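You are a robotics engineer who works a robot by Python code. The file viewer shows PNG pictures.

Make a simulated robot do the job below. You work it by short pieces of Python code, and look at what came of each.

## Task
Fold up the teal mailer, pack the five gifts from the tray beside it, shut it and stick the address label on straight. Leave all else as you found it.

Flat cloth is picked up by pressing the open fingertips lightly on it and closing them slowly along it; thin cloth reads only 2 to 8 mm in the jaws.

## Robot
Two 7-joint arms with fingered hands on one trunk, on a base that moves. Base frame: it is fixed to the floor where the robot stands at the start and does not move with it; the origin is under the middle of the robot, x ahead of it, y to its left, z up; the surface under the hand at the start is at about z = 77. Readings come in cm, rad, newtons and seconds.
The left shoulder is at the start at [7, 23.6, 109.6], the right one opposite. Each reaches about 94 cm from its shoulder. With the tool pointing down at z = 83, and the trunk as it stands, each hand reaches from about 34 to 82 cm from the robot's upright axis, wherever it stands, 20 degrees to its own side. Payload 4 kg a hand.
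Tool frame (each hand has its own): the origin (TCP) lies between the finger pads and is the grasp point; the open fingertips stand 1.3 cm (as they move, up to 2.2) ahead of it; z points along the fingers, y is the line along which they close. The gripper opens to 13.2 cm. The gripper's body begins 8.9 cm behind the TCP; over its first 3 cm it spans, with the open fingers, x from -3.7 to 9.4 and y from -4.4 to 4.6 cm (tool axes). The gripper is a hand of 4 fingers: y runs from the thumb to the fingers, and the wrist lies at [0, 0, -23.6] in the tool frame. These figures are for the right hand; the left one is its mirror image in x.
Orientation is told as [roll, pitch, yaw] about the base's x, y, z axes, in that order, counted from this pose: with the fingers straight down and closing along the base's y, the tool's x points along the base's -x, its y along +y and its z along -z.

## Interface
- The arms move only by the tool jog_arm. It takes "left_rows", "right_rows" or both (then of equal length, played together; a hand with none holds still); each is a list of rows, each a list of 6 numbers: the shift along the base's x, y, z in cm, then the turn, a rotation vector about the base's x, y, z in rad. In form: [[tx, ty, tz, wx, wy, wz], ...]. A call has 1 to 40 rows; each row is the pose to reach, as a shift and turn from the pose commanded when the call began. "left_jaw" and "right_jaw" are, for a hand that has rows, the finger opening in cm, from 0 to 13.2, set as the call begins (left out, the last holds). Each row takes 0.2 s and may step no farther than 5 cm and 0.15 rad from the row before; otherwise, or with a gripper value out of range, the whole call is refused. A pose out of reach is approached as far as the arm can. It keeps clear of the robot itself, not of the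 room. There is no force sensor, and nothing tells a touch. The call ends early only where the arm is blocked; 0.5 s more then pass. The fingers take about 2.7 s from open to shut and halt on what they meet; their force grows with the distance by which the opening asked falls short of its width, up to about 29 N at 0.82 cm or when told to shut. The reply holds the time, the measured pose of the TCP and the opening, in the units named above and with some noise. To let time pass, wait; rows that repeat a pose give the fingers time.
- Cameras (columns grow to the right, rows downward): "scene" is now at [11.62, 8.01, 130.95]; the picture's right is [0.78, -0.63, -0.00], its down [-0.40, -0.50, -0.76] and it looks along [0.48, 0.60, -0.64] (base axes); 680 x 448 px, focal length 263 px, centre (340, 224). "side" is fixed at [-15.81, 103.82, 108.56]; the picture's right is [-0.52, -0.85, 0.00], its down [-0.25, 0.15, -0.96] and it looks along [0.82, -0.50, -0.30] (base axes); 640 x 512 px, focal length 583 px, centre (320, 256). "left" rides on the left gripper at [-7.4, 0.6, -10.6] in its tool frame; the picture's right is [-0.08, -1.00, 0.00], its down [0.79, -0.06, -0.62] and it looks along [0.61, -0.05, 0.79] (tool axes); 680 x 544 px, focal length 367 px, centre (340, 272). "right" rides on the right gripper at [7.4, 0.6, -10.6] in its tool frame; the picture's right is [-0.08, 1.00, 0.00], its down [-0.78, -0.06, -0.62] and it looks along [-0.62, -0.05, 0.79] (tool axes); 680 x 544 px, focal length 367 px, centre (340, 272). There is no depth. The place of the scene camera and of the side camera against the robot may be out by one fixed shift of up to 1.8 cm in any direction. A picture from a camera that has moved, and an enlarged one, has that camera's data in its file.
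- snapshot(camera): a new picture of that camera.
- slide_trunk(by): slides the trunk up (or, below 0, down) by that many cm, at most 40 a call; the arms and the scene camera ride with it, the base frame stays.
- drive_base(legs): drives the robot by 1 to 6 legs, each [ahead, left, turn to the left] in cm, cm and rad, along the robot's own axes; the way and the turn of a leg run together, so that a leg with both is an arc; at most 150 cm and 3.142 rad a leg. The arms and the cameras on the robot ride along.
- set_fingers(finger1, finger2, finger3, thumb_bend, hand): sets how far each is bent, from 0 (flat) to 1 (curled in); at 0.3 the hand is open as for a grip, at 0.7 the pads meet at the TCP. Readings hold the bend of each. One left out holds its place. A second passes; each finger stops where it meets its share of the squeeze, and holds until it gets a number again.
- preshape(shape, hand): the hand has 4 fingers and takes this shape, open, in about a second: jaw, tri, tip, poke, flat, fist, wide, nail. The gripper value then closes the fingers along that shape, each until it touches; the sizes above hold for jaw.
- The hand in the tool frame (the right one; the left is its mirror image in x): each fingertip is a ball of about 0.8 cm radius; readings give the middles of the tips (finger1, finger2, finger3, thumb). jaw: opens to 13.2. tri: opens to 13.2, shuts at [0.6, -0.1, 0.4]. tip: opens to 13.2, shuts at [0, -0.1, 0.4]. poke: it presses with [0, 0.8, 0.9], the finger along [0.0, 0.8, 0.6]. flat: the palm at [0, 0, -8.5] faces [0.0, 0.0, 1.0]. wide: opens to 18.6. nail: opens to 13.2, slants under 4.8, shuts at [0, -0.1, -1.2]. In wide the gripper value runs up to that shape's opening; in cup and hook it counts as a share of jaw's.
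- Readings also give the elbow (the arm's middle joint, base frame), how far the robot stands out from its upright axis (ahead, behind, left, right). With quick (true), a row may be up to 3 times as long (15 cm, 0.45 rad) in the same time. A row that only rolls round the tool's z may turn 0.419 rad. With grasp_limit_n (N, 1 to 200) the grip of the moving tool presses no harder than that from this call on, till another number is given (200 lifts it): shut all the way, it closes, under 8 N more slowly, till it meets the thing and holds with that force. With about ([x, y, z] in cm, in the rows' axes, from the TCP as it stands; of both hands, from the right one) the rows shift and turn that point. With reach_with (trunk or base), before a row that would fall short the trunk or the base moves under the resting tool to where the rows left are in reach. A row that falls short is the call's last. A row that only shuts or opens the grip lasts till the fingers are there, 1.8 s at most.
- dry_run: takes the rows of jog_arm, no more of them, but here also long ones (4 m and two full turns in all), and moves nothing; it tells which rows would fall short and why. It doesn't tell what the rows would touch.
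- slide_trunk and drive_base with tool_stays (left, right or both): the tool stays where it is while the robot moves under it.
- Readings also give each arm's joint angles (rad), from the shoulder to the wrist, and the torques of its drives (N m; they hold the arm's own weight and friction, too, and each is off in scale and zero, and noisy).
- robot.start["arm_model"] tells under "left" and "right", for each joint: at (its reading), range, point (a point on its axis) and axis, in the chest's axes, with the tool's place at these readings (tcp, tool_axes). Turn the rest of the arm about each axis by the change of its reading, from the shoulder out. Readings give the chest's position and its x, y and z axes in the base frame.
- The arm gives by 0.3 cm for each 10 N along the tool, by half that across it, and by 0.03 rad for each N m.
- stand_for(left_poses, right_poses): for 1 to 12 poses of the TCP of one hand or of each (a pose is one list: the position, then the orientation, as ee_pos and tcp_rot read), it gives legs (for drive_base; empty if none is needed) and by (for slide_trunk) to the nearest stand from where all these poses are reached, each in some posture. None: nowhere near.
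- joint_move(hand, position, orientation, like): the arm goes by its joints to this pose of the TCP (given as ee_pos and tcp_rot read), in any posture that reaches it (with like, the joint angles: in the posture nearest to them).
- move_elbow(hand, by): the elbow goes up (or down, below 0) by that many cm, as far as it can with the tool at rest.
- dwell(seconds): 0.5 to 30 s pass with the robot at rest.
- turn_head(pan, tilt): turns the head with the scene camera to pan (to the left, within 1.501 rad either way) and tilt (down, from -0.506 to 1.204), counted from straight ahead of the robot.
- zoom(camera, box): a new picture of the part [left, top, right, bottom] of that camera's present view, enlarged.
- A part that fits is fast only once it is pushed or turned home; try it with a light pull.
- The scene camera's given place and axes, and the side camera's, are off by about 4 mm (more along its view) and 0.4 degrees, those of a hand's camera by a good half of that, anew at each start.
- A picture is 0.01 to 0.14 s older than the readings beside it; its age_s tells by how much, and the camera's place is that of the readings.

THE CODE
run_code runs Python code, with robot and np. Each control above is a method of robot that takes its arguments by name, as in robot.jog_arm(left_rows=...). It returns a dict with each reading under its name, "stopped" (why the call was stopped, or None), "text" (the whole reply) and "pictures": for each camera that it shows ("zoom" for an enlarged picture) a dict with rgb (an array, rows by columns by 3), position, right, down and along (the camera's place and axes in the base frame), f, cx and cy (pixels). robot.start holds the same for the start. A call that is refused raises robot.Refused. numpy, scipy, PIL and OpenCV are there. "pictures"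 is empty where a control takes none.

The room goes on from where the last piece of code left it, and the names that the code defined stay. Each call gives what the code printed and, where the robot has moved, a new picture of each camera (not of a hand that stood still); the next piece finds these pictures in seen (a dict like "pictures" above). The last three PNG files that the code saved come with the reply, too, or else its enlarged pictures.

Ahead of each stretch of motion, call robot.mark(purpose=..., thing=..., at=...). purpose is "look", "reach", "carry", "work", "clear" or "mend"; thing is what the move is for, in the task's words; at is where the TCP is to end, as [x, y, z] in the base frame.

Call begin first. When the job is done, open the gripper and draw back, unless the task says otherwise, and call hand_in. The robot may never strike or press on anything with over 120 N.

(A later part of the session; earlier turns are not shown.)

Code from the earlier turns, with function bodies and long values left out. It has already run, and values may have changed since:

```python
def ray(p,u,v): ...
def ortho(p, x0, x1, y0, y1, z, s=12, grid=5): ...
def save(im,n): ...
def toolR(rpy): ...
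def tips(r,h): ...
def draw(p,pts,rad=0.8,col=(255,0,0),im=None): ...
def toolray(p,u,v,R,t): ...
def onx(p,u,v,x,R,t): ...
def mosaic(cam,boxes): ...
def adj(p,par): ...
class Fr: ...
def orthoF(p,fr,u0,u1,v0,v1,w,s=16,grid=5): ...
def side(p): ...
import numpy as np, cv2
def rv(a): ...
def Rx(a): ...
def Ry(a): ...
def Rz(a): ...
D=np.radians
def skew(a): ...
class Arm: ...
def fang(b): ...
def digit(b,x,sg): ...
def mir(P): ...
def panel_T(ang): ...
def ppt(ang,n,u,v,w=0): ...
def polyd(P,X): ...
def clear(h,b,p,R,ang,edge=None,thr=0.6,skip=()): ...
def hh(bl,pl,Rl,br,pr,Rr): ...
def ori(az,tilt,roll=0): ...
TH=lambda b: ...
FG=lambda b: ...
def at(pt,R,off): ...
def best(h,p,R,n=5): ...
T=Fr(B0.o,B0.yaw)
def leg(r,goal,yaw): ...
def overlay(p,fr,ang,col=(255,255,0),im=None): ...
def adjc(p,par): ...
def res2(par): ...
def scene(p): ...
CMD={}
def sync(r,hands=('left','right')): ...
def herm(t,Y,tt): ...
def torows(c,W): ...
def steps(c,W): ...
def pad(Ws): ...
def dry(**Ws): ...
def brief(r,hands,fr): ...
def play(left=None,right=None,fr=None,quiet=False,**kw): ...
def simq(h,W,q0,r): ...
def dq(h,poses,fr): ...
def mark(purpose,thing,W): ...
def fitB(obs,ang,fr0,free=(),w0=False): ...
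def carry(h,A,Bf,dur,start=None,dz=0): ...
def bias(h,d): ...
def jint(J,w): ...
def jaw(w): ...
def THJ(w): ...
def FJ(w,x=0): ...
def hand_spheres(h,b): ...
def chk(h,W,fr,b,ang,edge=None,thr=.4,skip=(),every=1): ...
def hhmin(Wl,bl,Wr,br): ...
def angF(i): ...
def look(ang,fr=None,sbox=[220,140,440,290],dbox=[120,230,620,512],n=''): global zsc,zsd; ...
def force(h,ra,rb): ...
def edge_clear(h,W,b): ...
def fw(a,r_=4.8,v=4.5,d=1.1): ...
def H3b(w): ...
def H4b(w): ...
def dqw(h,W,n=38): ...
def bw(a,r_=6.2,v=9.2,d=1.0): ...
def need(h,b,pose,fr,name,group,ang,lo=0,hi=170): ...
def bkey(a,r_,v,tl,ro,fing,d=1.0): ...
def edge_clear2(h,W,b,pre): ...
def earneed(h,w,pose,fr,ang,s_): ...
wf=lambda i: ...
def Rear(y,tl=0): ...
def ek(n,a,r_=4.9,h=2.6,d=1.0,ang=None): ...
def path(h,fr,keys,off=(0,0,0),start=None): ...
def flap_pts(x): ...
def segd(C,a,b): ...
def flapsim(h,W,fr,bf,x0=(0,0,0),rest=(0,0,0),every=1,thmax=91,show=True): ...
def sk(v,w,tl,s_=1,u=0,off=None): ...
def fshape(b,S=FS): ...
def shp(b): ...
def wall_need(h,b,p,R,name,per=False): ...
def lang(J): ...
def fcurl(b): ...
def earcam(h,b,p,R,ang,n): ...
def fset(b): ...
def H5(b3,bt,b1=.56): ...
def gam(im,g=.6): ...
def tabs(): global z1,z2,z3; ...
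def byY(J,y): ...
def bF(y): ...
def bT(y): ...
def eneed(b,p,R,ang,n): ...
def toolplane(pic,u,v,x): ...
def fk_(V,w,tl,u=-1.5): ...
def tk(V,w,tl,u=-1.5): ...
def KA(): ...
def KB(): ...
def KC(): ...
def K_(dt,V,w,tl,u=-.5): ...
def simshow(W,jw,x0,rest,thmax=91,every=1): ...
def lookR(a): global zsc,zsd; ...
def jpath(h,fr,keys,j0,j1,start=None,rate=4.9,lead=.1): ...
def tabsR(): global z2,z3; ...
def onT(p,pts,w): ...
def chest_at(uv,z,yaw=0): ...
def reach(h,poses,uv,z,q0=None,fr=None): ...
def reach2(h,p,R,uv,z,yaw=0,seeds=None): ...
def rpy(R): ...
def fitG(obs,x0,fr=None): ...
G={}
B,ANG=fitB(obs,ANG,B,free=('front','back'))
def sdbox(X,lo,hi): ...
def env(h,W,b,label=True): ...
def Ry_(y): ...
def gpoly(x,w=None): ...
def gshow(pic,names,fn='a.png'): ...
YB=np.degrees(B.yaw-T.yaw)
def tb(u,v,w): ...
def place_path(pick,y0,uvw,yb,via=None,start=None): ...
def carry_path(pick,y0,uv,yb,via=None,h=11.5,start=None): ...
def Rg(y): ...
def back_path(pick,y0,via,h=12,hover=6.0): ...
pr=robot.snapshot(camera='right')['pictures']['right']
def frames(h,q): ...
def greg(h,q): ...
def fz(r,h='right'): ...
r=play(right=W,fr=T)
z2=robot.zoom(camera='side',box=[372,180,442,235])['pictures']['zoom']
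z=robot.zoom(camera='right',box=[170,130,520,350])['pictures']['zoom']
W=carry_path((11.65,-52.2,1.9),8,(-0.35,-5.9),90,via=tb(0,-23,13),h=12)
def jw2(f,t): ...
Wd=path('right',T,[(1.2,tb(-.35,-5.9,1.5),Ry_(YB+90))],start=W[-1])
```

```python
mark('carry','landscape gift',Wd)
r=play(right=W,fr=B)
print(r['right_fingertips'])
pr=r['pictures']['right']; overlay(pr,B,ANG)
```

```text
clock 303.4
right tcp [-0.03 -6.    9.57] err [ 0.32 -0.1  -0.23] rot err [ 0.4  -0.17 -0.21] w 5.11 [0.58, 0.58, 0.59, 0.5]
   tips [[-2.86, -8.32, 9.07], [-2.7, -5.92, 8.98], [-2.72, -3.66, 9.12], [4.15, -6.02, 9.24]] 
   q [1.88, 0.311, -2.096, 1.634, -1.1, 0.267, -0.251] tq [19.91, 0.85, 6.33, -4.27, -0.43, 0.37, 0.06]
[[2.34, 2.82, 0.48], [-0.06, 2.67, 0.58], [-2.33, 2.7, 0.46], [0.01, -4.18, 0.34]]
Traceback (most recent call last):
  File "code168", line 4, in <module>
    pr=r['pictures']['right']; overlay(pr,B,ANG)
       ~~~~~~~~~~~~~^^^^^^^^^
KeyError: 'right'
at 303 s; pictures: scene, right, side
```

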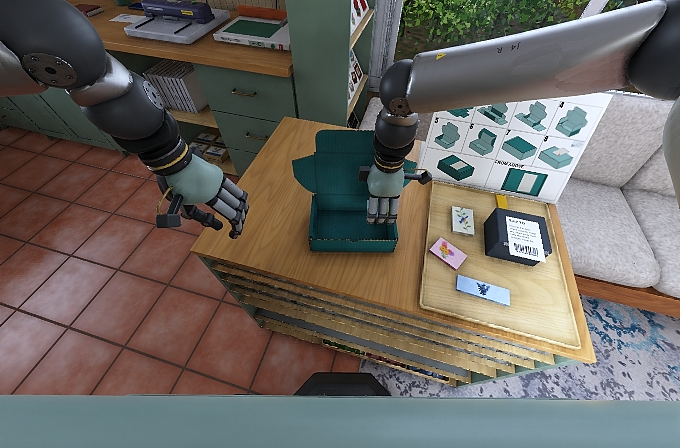

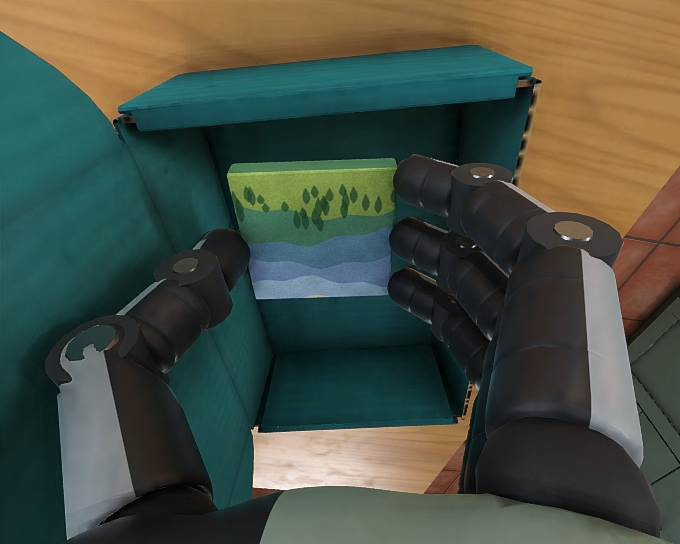

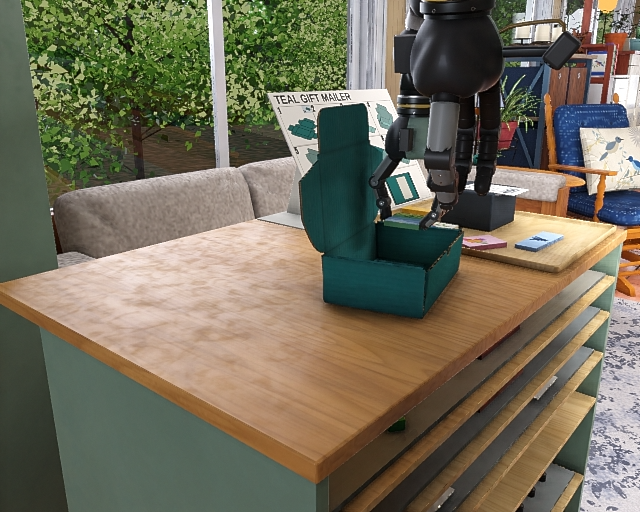

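```python
pr=seen['right']; im=overlay(pr,B,ANG,im=gam(pr['rgb'])); 
print(type(im))
if im is not None: save(im,'a.png')
print(B.o,np.degrees(np.arctan2(B.R[1,0],B.R[0,0])))
```

```text
<class 'numpy.ndarray'>
[48.5 51.5 77. ] 33.679542944102735
at 303 s; pictures: a.png
```

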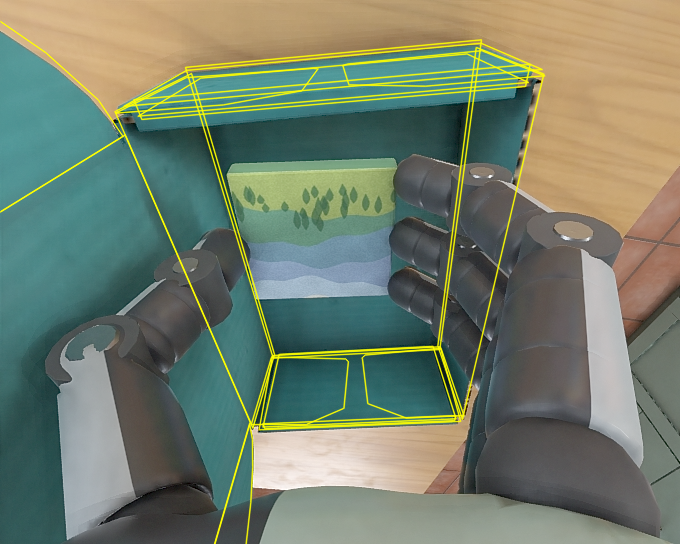

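```python
Wd=path('right',T,[(.8,tb(-.65,-5.75,4.5),Rg(YB+90)),(.8,tb(-.65,-5.75,2.0),Rg(YB+90))])
mark('carry','landscape gift',Wd)
r=play(right=Wd,fr=B)
print(r['right_fingertips'])
```

```text
clock 305.5
right tcp [-0.35 -5.9   1.67] err [ 0.3  -0.15 -0.33] rot err [ 0.11 -0.08 -0.09] w 5.1 [0.58, 0.58, 0.59, 0.5]
   tips [[-3.18, -8.23, 1.23], [-3.02, -5.83, 1.13], [-2.94, -3.54, 1.14], [3.83, -5.91, 1.26]] 
   q [1.747, 0.258, -2.169, 1.548, -1.004, 0.202, -0.271] tq [19.31, 1.05, 5.33, -3.17, -0.37, 0.53, -0.01]
[[2.34, 2.82, 0.48], [-0.06, 2.67, 0.58], [-2.35, 2.59, 0.58], [0.01, -4.18, 0.34]]
at 305 s; pictures: scene, right, side
```

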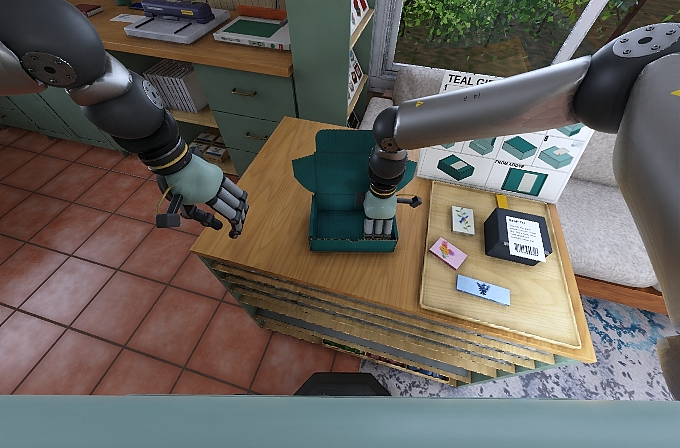

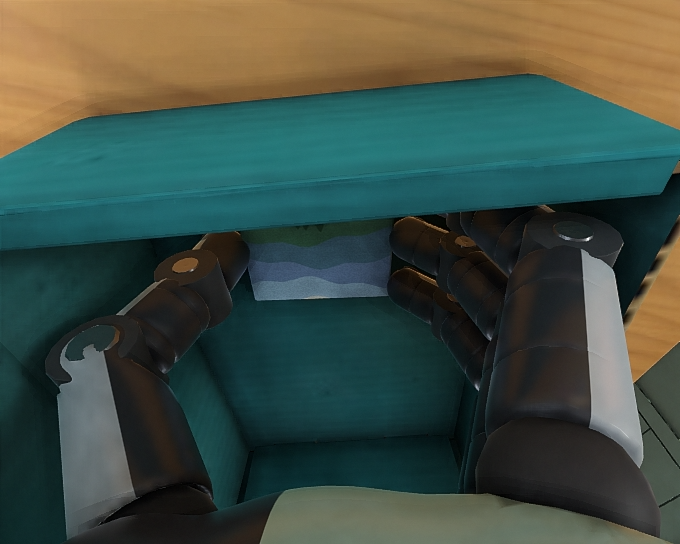

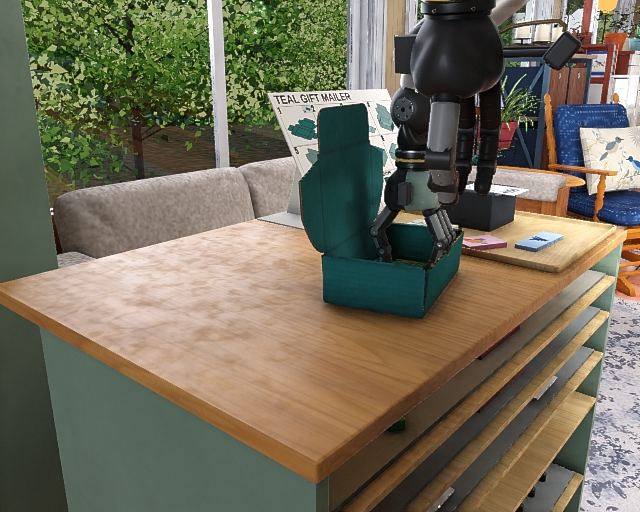

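```python
for v in (2.4,2.7,3.0,3.3):
    for j in (9.0,10.0):
        Wt=[(T.w(np.array(tb(-.3,v,w))),T.R@Ry_(YB)) for w in (9,7,5,3,1.7)]
        print(v,j,env('right',Wt,jaw(j)))
Wb=back_path((2.1,-47.93),91,tb(0,-21,13.5),h=12,hover=6.0)
print(len(Wb),env('right',Wb[:6],jaw(7.2)),env('right',Wb[6:],jaw(10.8)),dqw('right',Wb))
print([B.l(p).round(1).tolist() for p,R in Wb])
Wt=[(T.w(np.array([2.1,-47.93,w])),T.R@Rg(91)) for w in (6,4,1.9)]; print(env('right',Wt,jaw(10.8)))
```

```text
2.4 9.0 {'iL': (0.94, 'f2d', 4), 'oL': (1.59, 'f2d', 4)}
2.4 10.0 {'iL': (0.57, 'f3d', 4), 'oL': (1.22, 'f3d', 4)}
2.7 9.0 {'iL': (0.64, 'f1d', 4), 'oL': (1.29, 'f1d', 4)}
2.7 10.0 {'iL': (0.27, 'f3d', 4), 'oL': (0.92, 'f3d', 4)}
3.0 9.0 {'iL': (0.34, 'f1d', 4), 'oL': (0.99, 'f1d', 4)}
3.0 10.0 {'oL': (0.62, 'f3d', 4), 'iL': (-0.03, 'f3d', 4)}
3.3 9.0 {'oL': (0.69, 'f1d', 4), 'iL': (0.04, 'f1d', 4)}
3.3 10.0 {'oL': (0.32, 'f3d', 4), 'iL': (-0.33, 'f3d', 4)}
23 {'front': (0.34, 'f2d', 0), 'back': (1.0, 'thm', 0), 'lid': (0.91, 'thm', 0), 'oR': (1.45, 'f1d', 0), 'iR': (0.8, 'f1d', 1)} {'lid': (1.24, 'thd', 0), 'dR': (1.21, 'thd', 3)} ('every row is in reach', 1)
[[-0.7, -5.8, 2.7], [-0.7, -5.8, 4.4], [-0.7, -5.8, 6.6], [-0.7, -5.8, 8.5], [-0.7, -5.9, 10.0], [-0.8, -6.9, 11.2], [-0.9, -8.3, 12.0], [-0.9, -9.8, 12.4], [-0.8, -11.9, 12.8], [-0.7, -14.3, 13.1], [-0.5, -16.7, 13.3], [-0.3, -19.0, 13.5], [-0.0, -21.0, 13.5], [0.4, -22.8, 13.4], [0.9, -24.7, 13.1], [1.4, -26.6, 12.7], [2.0, -28.3, 12.2], [2.4, -29.6, 11.5], [2.8, -30.5, 10.9], [2.9, -30.9, 10.0], [3.1, -31.1, 8.4], [3.2, -31.3, 6.7], [3.2, -31.3, 6.0]]
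{}
at 305 s; pictures: scene, side
```

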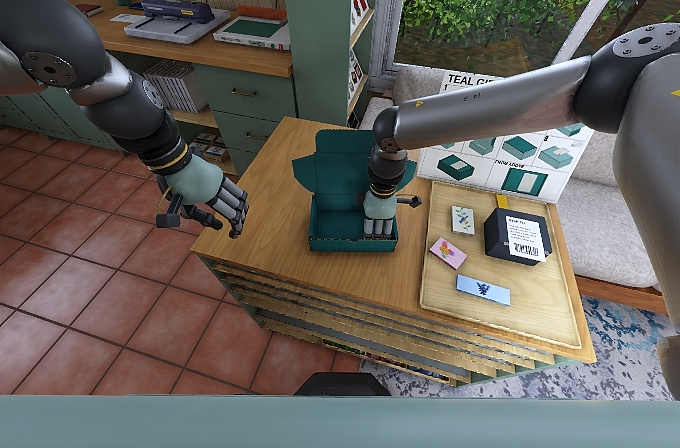

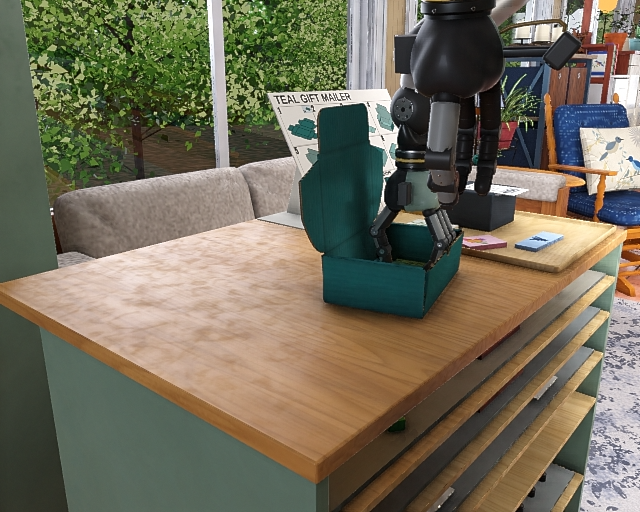

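```python
p0=CMD['right']
W0=[(p0[0]+np.array([0,0,.08*(i+1)]),p0[1]) for i in range(2)]
Wall=W0+Wb
robot.mark(purpose='clear',thing='landscape gift',at=[float(v) for v in Wb[5][0]])
r=play(right=Wall[:8],fr=B,right_jaw=7.0) if 0 else None
mark('reach','bird gift',Wb)
r=play(right=Wall,fr=T,right_jaw=7.0)
pr=robot.snapshot(camera='right')['pictures']['right']; gshow(pr,['bird','pink','yel'])
zb=robot.zoom(camera='scene',box=[290,170,420,265])['pictures']['zoom']; save(gam(zb['rgb']),'b.png')
```

```text
clock 312.4
right tcp [  2.34 -47.86   5.67] err [ 0.24  0.07 -0.33] rot err [-0.17 -0.03  0.02] w 6.98 [0.49, 0.49, 0.49, 0.49]
   tips [[-1.97, -50.22, 5.23], [-1.99, -47.89, 5.21], [-2.02, -45.67, 5.18], [6.79, -47.78, 5.33]] 
   q [1.806, 0.738, -2.189, 1.449, -1.134, 0.25, -0.62] tq [18.41, -2.44, 6.08, -4.22, -0.4, 0.33, 0.1]
at 312 s; pictures: scene, right, side, a.png, b.png
```

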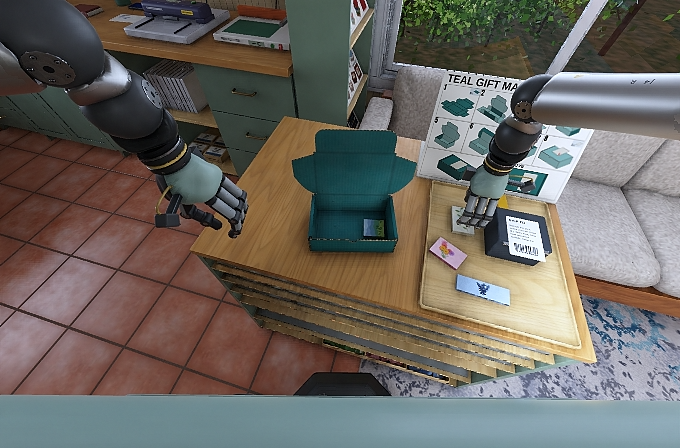

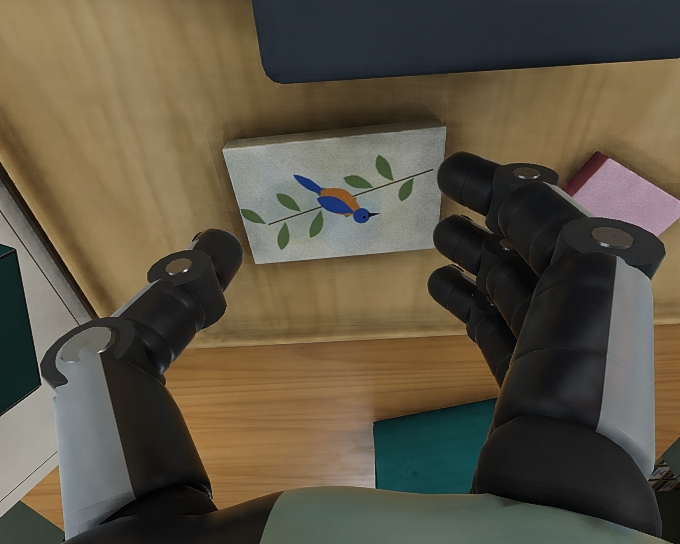

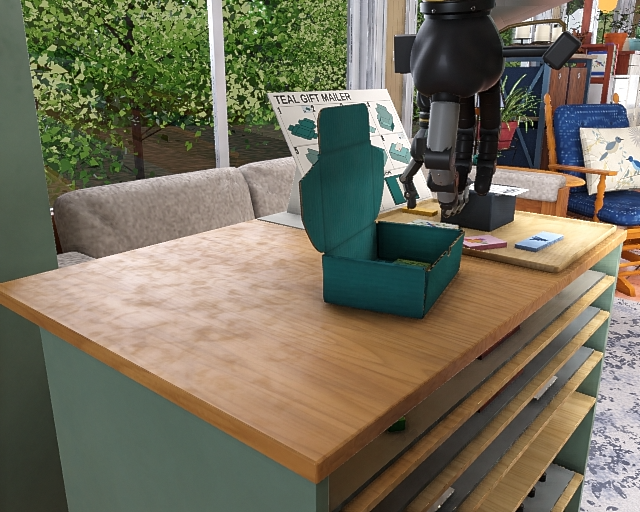

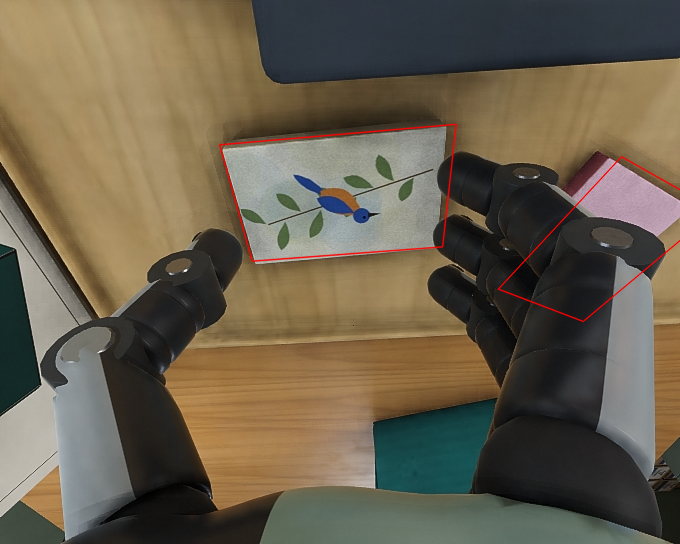

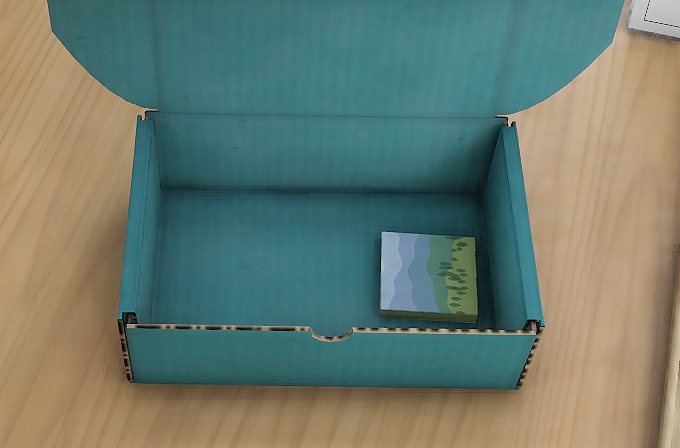

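```python
def onw(p,u,v,w,fr=T):
    o,d=ray(p,u,v); o=fr.l(o); d=fr.R.T@d; return o+d*(w-o[2])/d[2]
for w in (1.5,1.7):
    print(w,[onw(pr,u,v,w)[:2].round(2) for u,v in [(223,149),(446,127),(255,264)]],[onw(pr,u,v,.52)[:2].round(2) for u,v in [(228,141),(443,121)]])
print('pink',onw(pr,610,158,1.55),onw(pr,598,151,.52))
prBird=pr
```

```text
1.5 [array([  6.69, -50.4 ]), array([ -2.07, -50.68]), array([  6.57, -44.71])] [array([  6.71, -50.39]), array([ -2.2 , -50.62])]
1.7 [array([  6.63, -50.46]), array([ -2.02, -50.74]), array([  6.51, -44.85])] [array([  6.71, -50.39]), array([ -2.2 , -50.62])]
pink [ -8.92 -49.02   1.55] [ -9.05 -48.93   0.52]
at 312 s; pictures: none, as the robot has not moved
```

```python
G['bird']=np.array([2.24,-47.72,D(1.7),8.78,5.65,1.65])
print(THJ(8.8),FJ(8.8),THJ(10.2),FJ(10.2))
pk=np.array([2.24-.1-.24,-47.72-.0,2.1])
W=path('right',T,[(.6,(pk[0],pk[1],4.4),Rg(91.5)),(.8,pk,Rg(91.7))])
mark('reach','bird gift',W)
r=play(right=W,fr=T,right_jaw=10.2)
r=play(right=[W[-1]]*5,fr=T,right_jaw=0,grasp_limit_n=8)
print(r['right_fingertips'])
```

```text
[ 0.   -5.37  0.37] [0.   5.17 0.5 ] [ 0.   -6.08  0.37] [0.   5.89 0.5 ]
clock 314.1
right tcp [  2.34 -47.61   1.79] err [ 0.44  0.11 -0.31] rot err [-0.34 -0.09 -0.34] w 9.98 [0.39, 0.39, 0.39, 0.4]
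   tips [[-3.59, -50.07, 1.23], [-3.56, -47.74, 1.45], [-3.61, -45.51, 1.34], [8.32, -47.48, 1.21]] 
   q [1.728, 0.716, -2.192, 1.408, -1.075, 0.218, -0.628] tq [18.08, -0.74, 5.42, -4.22, -0.2, 0.24, 0.01]
clock 316.0
right tcp [  2.35 -47.61   1.78] err [ 0.45  0.11 -0.32] rot err [-0.34 -0.09 -0.22] w 8.24 [0.45, 0.46, 0.46, 0.44]
   tips [[-2.29, -50.0, 1.42], [-2.46, -47.82, 1.34], [-2.49, -45.44, 1.33], [7.82, -47.47, 1.43]] 
   q [1.728, 0.716, -2.192, 1.408, -1.075, 0.22, -0.63] tq [17.59, -0.66, 4.79, -3.42, -0.5, 0.38, 0.1]
[[2.27, 4.69, 0.45], [0.08, 4.8, 0.52], [-2.3, 4.77, 0.51], [0.0, -5.48, 0.26]]
at 316 s; pictures: scene, right, side
```

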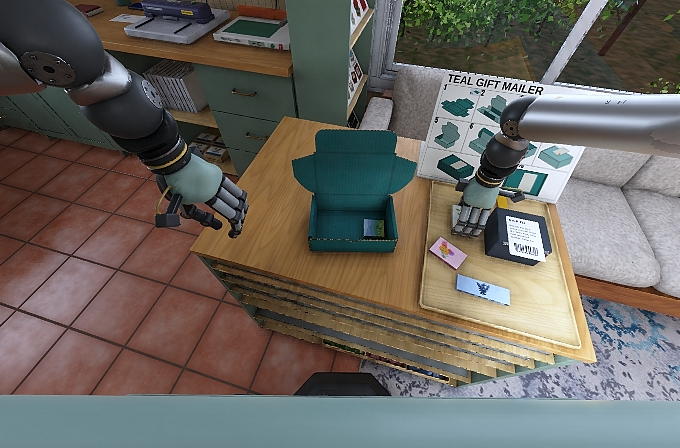

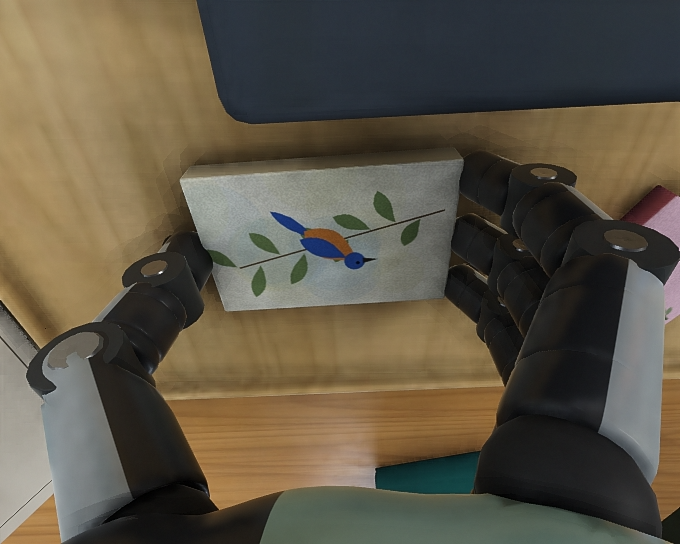

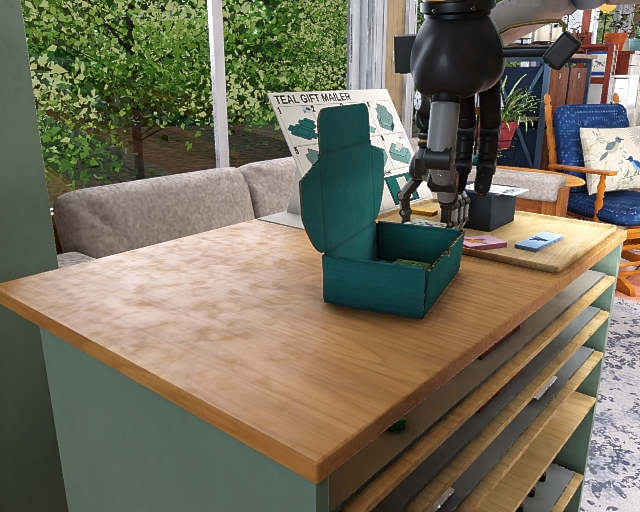

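```python
def carry2(pick,y0,uv,yb,via,h=12):
    y1=YB+yb; p=np.array(pick); ks=[(.4,p+[0,0,.7],Rg(y0)),(.7,p+[0,0,5.5],Rg(y0+.05*(y1-y0)))]
    if via is not None: ks.append((1.2,via,Rg(y0+.5*(y1-y0))))
    ks+=[(1.3,tb(uv[0],uv[1]-1.2,h),Rg(y1-.03*(y1-y0))),(.6,tb(uv[0],uv[1],h-2.4),Rg(y1))]
    return path('right',T,ks)
W=carry2(pk,91.7,(-.6,3.0),0,tb(0,-20,13))
Wd=path('right',T,[(1.2,tb(-.6,3.0,2.0),Rg(YB))],start=W[-1])
e=env('right',W,jw2(8,9)); print(len(W),e,env('right',Wd,jw2(8,9)),dqw('right',W+Wd))
print([B.l(p).round(1).tolist() for p,R in W])
if all(v[0]>.5 for v in e.values()):
    mark('carry','bird gift',Wd)
    r=play(right=W,fr=B); print(r['right_fingertips'])
    pr=robot.snapshot(camera='right')['pictures']['right']; save(overlay(pr,B,ANG,im=gam(pr['rgb'])),'a.png')
```

```text
21 {} {'iL': (0.74, 'f1d', 5), 'oL': (1.39, 'f1d', 5)} ('every row is in reach', 1)
[[3.1, -31.1, 2.3], [3.1, -31.1, 2.8], [3.1, -31.1, 3.8], [3.1, -31.1, 5.4], [3.1, -31.1, 7.0], [3.0, -30.9, 8.2], [2.7, -30.0, 9.4], [2.2, -28.3, 10.6], [1.5, -26.2, 11.6], [0.8, -23.7, 12.5], [0.2, -21.2, 12.9], [-0.2, -18.7, 13.0], [-0.5, -15.1, 12.9], [-0.6, -11.0, 12.8], [-0.7, -6.7, 12.7], [-0.6, -2.7, 12.5], [-0.6, 0.2, 12.3], [-0.6, 1.8, 12.0], [-0.6, 2.4, 11.3], [-0.6, 2.8, 10.2], [-0.6, 3.0, 9.6]]
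clock 321.2
right tcp [-0.18  2.85  9.29] err [ 0.42 -0.15 -0.31] rot err [-0.03 -0.11 -0.05] w 8.18 [0.46, 0.46, 0.46, 0.44]
   tips [[-2.44, 7.55, 8.92], [-0.25, 7.66, 8.85], [2.13, 7.63, 8.87], [-0.19, -2.64, 8.81]] 
   q [1.777, 0.129, -1.941, 1.468, -1.21, 0.243, 1.356] tq [20.34, 1.75, 6.71, -3.94, -0.35, 0.36, 0.01]
[[2.27, 4.69, 0.45], [0.08, 4.8, 0.52], [-2.3, 4.77, 0.51], [0.01, -5.5, 0.39]]
at 321 s; pictures: scene, right, side, a.png
```

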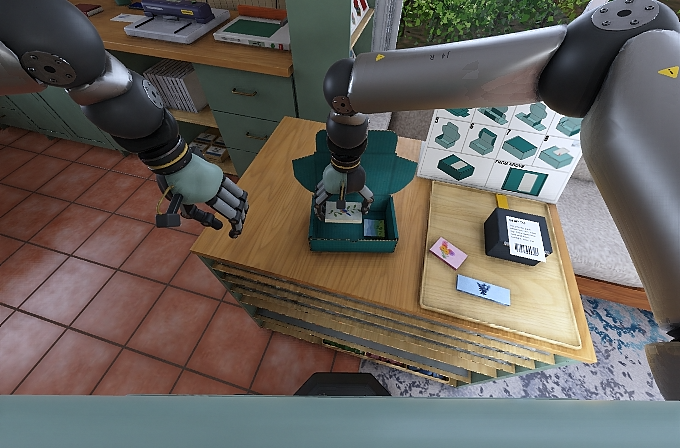

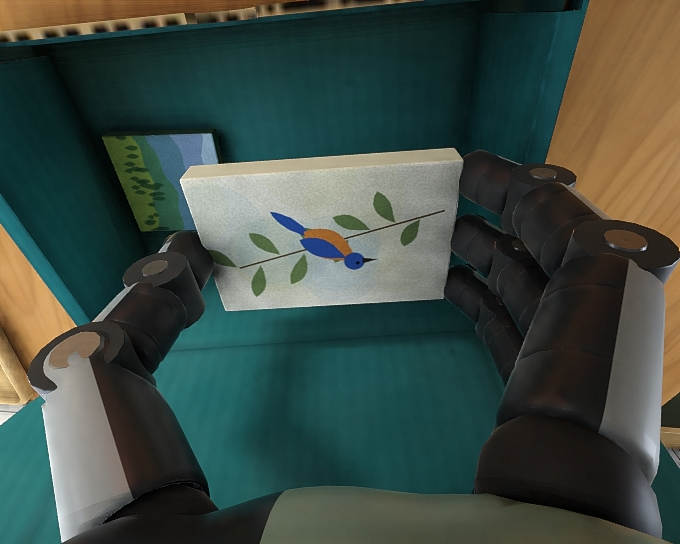

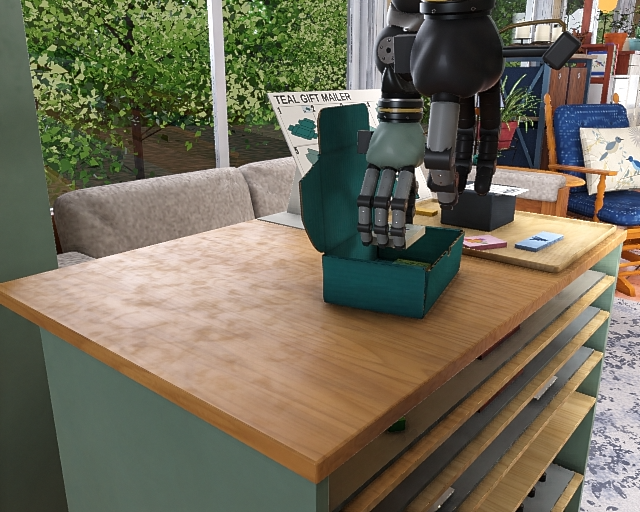

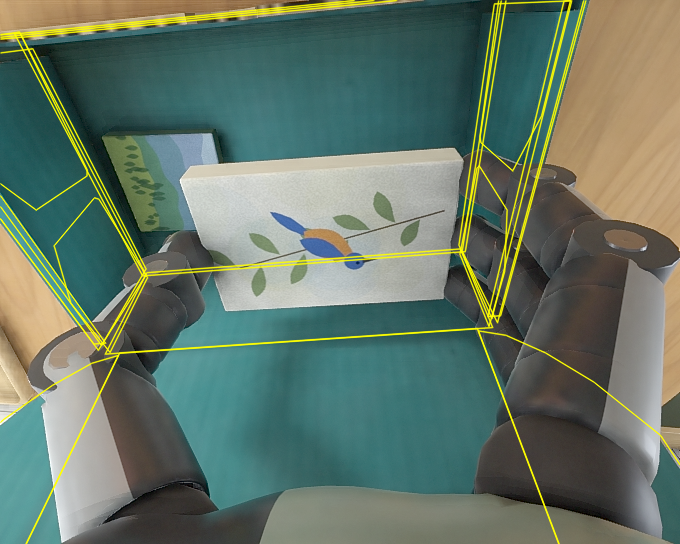

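```python
z=robot.zoom(camera='right',box=[400,0,620,176])['pictures']['zoom']; save(gam(z['rgb']),'a.png')
print('land',[onw(pr,u,v,1.2,B)[:2].round(2) for u,v in [(103,136),(213,133),(141,232)]])
print('iL floor',[onw(pr,u,v,.3,B)[:2].round(2) for u,v in [(478,14),(468,140)]])
print('iL top',[onw(pr,u,v,6.9,B)[:2].round(2) for u,v in [(571,13),(528,160)]])
print('iR floor',[onw(pr,u,v,.3,B)[:2].round(2) for u,v in [(47,56),(110,190)]])
```

```text
land [array([-2.53, -8.48]), array([-2.22, -3.05]), array([ 3.02, -8.9 ])]
iL floor [array([-5.99,  9.66]), array([-0.46,  9.97])]
iL top [array([-6.33, 10.24]), array([-1.92, 10.03])]
iR floor [array([-5.98, -9.87]), array([  0.66, -10.08])]
at 321 s; pictures: a.png
```

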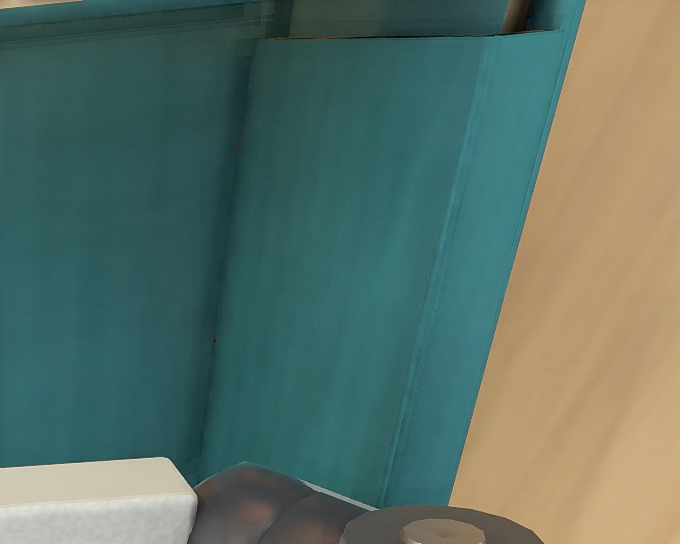

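```python
Wd=path('right',T,[(.8,tb(-.65,3.2,4.5),Rg(YB)),(.8,tb(-.65,3.22,1.95),Rg(YB))])
mark('carry','bird gift',Wd)
r=play(right=Wd,fr=B); print(r['right_fingertips'])
Wb=back_path((11.4,-59.1),4.5,tb(1,-22,14),h=12,hover=6.0)
print(len(Wb),env('right',Wb[:6],jaw(9.0)),env('right',Wb[6:],jaw(9)),env('right',Wb[6:],jaw(4.5)))
print([T.l(p).round(1).tolist() for p,R in Wb])
Wt=[(T.w(np.array([11.4,-59.1,w])),T.R@Rg(4.5)) for w in (6,4,1.9)]; print(env('right',Wt,jaw(4.2)))
```

```text
clock 323.0
right tcp [-0.36  3.17  1.71] err [ 0.29 -0.05 -0.24] rot err [-0.2  -0.17 -0.22] w 8.17 [0.46, 0.46, 0.46, 0.44]
   tips [[-2.61, 7.88, 1.32], [-0.42, 7.98, 1.26], [1.96, 7.94, 1.27], [-0.39, -2.32, 1.24]] 
   q [1.649, 0.087, -2.019, 1.391, -1.112, 0.159, 1.332] tq [19.57, 0.31, 5.86, -3.5, -0.16, 0.34, 0.08]
[[2.27, 4.69, 0.45], [0.08, 4.8, 0.52], [-2.3, 4.77, 0.51], [0.01, -5.5, 0.39]]
23 {'oL': (0.79, 'f1d', 1), 'iL': (0.14, 'f1d', 1)} {} {}
[[-10.4, -15.5, 2.7], [-10.4, -15.5, 4.4], [-10.4, -15.5, 6.5], [-10.4, -15.5, 8.5], [-10.4, -15.6, 9.9], [-10.2, -16.6, 11.2], [-10.0, -18.0, 12.0], [-9.4, -20.1, 12.5], [-8.5, -23.4, 13.0], [-7.2, -27.4, 13.4], [-5.7, -31.7, 13.7], [-4.1, -35.9, 13.9], [-2.4, -39.5, 14.0], [-0.4, -42.9, 13.9], [2.1, -46.7, 13.5], [4.7, -50.5, 13.0], [7.2, -53.9, 12.4], [9.3, -56.6, 11.7], [10.6, -58.3, 10.9], [11.0, -58.7, 10.0], [11.2, -58.9, 8.3], [11.4, -59.1, 6.7], [11.4, -59.1, 6.0]]
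{}
at 323 s; pictures: scene, right, side
```

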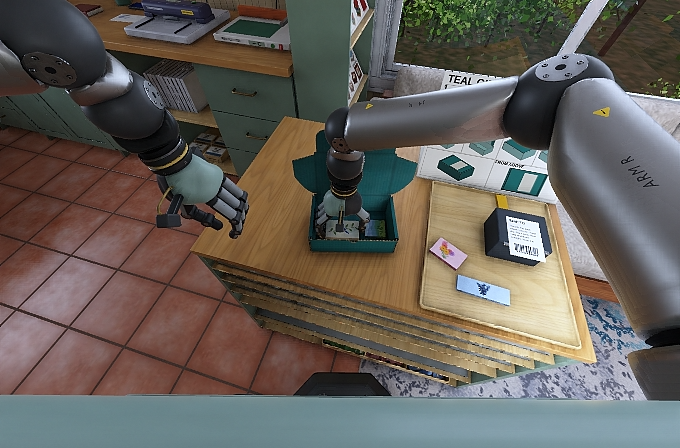

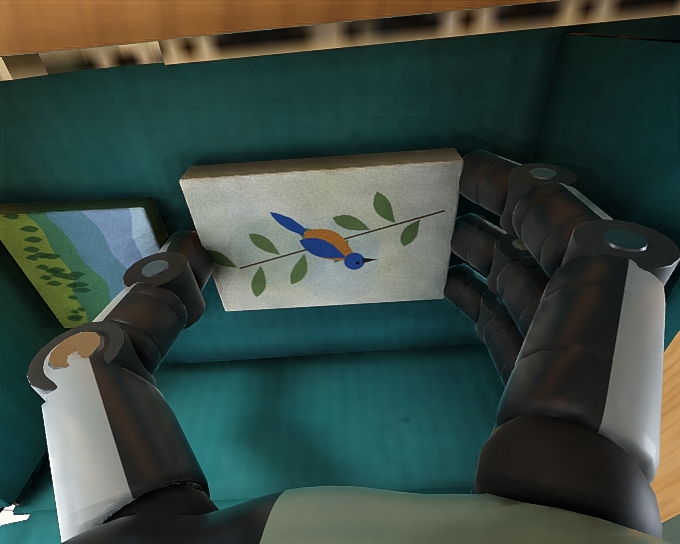

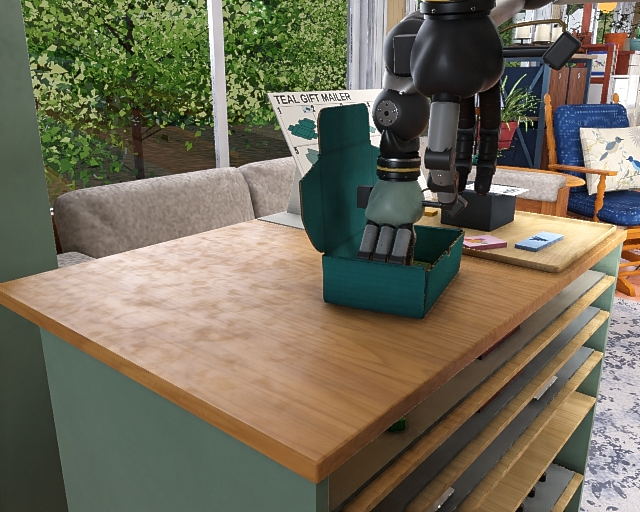

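```python
p0=CMD['right']; vv=B.R@np.array([0,-.33,0])
W0=[(p0[0]+vv*f,p0[1]) for f in (.6,1.)]
keep=CMD['right']; CMD['right']=W0[-1]; Wb=back_path((11.1,-59.1),4.5,tb(1,-22,14),h=12,hover=6.0); CMD['right']=keep
mark('reach','yellow gift',Wb)
r=play(right=W0+Wb,fr=T,right_jaw=9.0)
pr=robot.snapshot(camera='right')['pictures']['right']; gshow(pr,['yel'])
zb=robot.zoom(camera='scene',box=[290,170,420,265])['pictures']['zoom']; save(gam(zb['rgb']),'b.png')
```

```text
clock 329.0
right tcp [ 11.39 -59.11   5.77] err [ 0.29 -0.01 -0.23] rot err [-0.15  0.16  0.23] w 8.99 [0.43, 0.43, 0.43, 0.43]
   tips [[8.68, -54.12, 5.33], [10.94, -53.81, 5.39], [13.25, -53.68, 5.27], [11.85, -64.59, 5.45]] 
   q [1.71, 0.661, -2.274, 0.852, -1.138, 0.513, 0.44] tq [21.41, -0.63, 3.67, -5.93, -0.42, 0.26, 0.12]
at 329 s; pictures: scene, right, side, a.png, b.png
```

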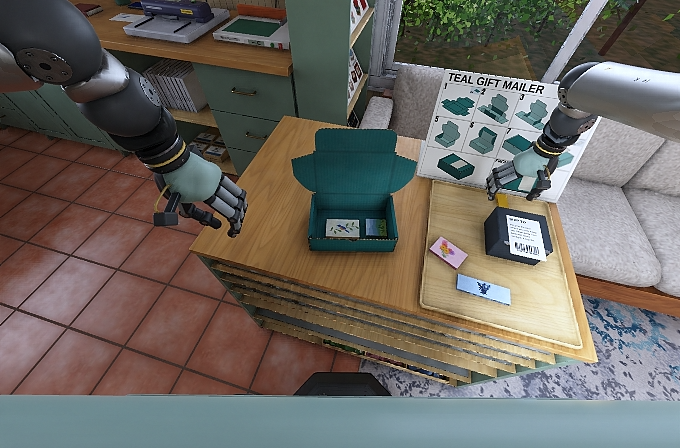

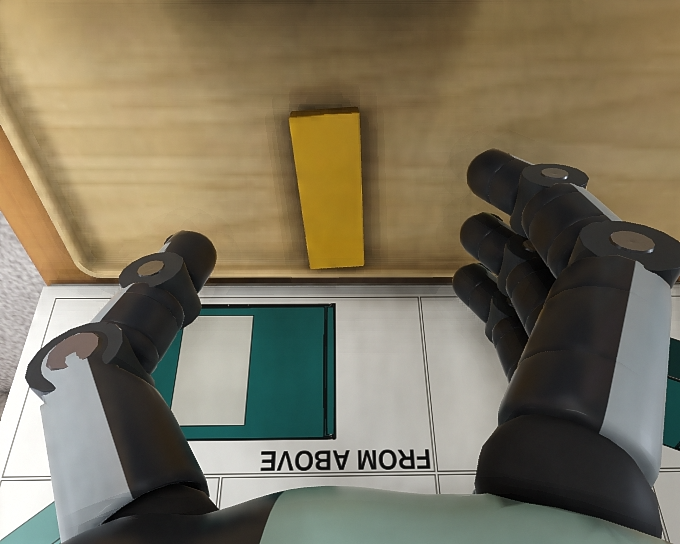

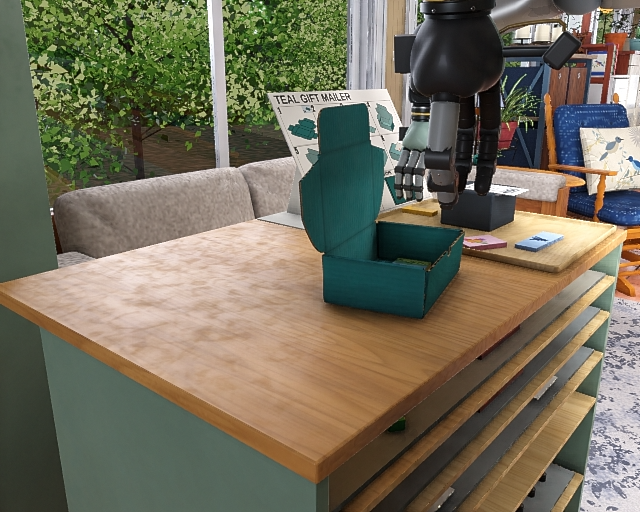

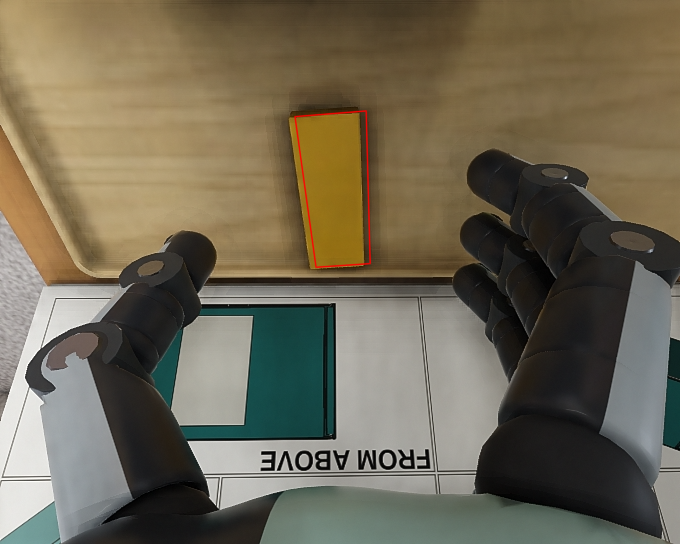

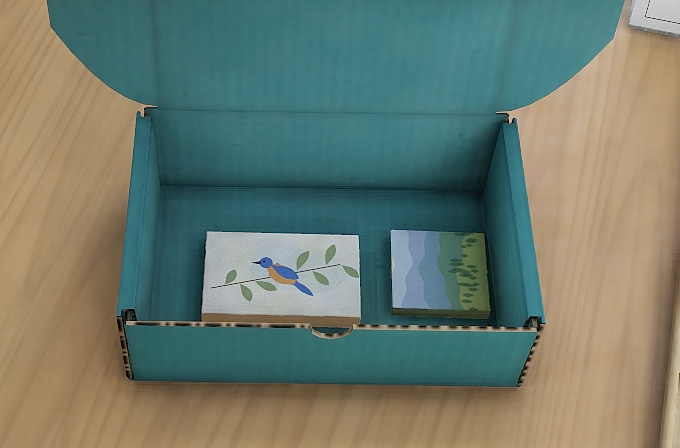

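```python
Q=np.array([onw(pr,u,v,1.5)[:2] for u,v in [(289,118),(360,113),(364,265),(310,269)]]); print(Q.round(2),Q.mean(0))
d=(Q[2]+Q[3]-Q[0]-Q[1])/2; yw=np.degrees(np.arctan2(d[1],d[0])); print(yw,np.linalg.norm(d))
c=Q.mean(0); pk=np.array([c[0]-.3-.1,c[1]+.1+.03,2.1]); y0=yw
W=path('right',T,[(.6,(pk[0],pk[1],4.2),Rg(y0)),(.8,pk,Rg(y0))])
mark('reach','yellow gift',W)
r=play(right=W,fr=T,right_jaw=4.0)
z2=robot.zoom(camera='side',box=[385,185,455,230])['pictures']['zoom']; save(gam(z2['rgb']),'b.png')
```

```text
[[  8.01 -60.97]
 [  7.82 -58.27]
 [ 15.   -57.79]
 [ 15.23 -60.49]] [ 11.51 -59.38]
3.844206472222746 7.215633718884098
clock 330.9
right tcp [ 11.32 -59.35   1.99] err [ 0.2  -0.1  -0.11] rot err [-0.54 -0.04 -0.14] w 4.36 [0.59, 0.59, 0.58, 0.55]
   tips [[8.91, -56.86, 1.53], [11.15, -56.72, 1.51], [13.42, -56.52, 1.53], [11.54, -62.7, 1.68]] 
   q [1.593, 0.637, -2.201, 0.763, -1.119, 0.469, 0.421] tq [18.7, -1.15, 3.6, -4.68, 0.56, 0.88, 0.0]
at 331 s; pictures: scene, right, side, b.png
```

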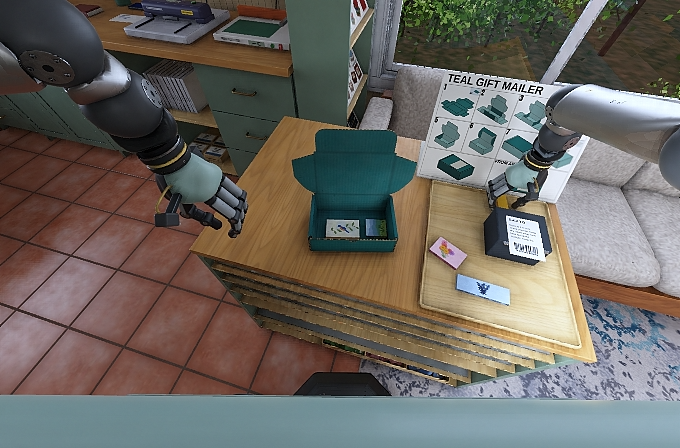

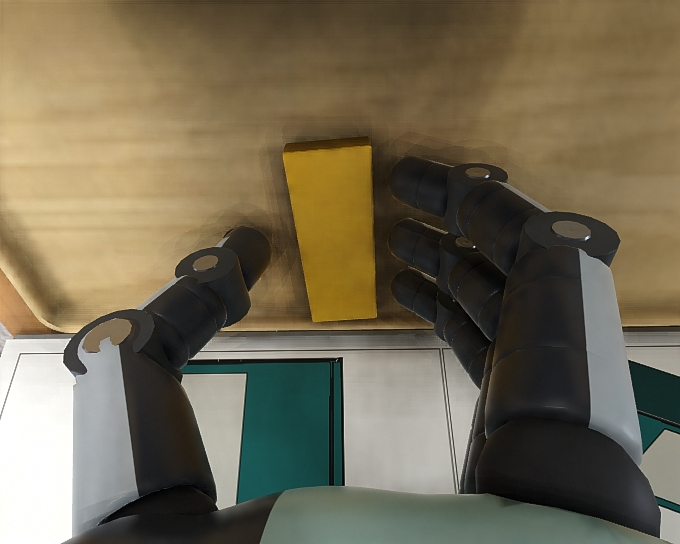

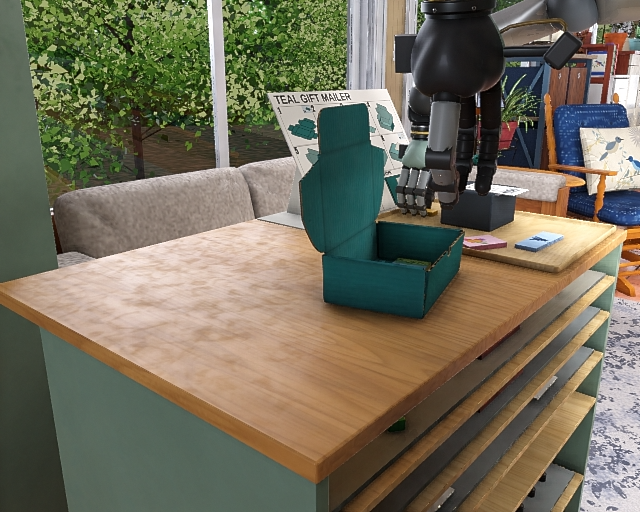

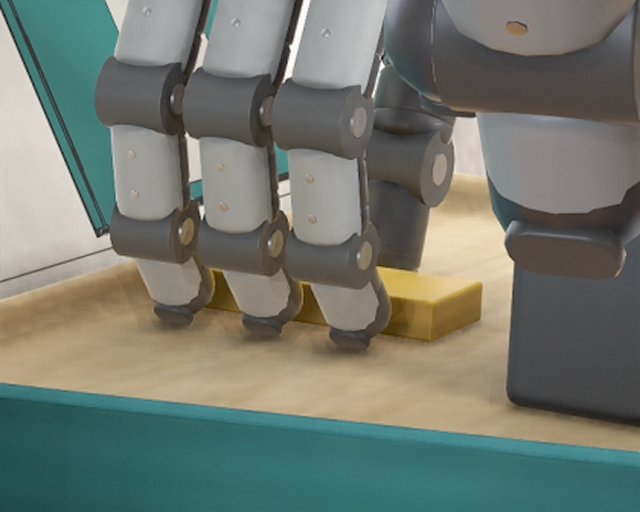

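```python
W=path('right',T,[(.6,(pk[0],pk[1]+.25,2.2),Rg(y0))]); W=W+[W[-1]]*3
r=play(right=W,fr=T,right_jaw=0,grasp_limit_n=8); print(r['right_fingertips'])
z2=robot.zoom(camera='side',box=[385,185,455,230])['pictures']['zoom']; save(gam(z2['rgb']),'b.png')
z=robot.zoom(camera='right',box=[170,130,520,350])['pictures']['zoom']; save(gam(z['rgb']),'a.png')
```

```text
clock 332.4
right tcp [ 11.45 -58.97   1.83] err [ 0.33  0.03 -0.37] rot err [-0.15  0.1  -0.03] w 2.7 [0.64, 0.64, 0.64, 0.61]
   tips [[9.06, -57.18, 1.36], [11.38, -57.05, 1.36], [13.51, -56.94, 1.31], [11.62, -61.23, 1.5]] 
   q [1.595, 0.639, -2.196, 0.768, -1.121, 0.471, 0.422] tq [20.75, -0.16, 2.81, -5.46, -0.29, 0.21, 0.06]
[[2.26, 1.94, 0.5], [-0.06, 1.91, 0.5], [-2.2, 1.88, 0.54], [-0.02, -2.27, 0.3]]
at 332 s; pictures: scene, right, side, b.png, a.png
```

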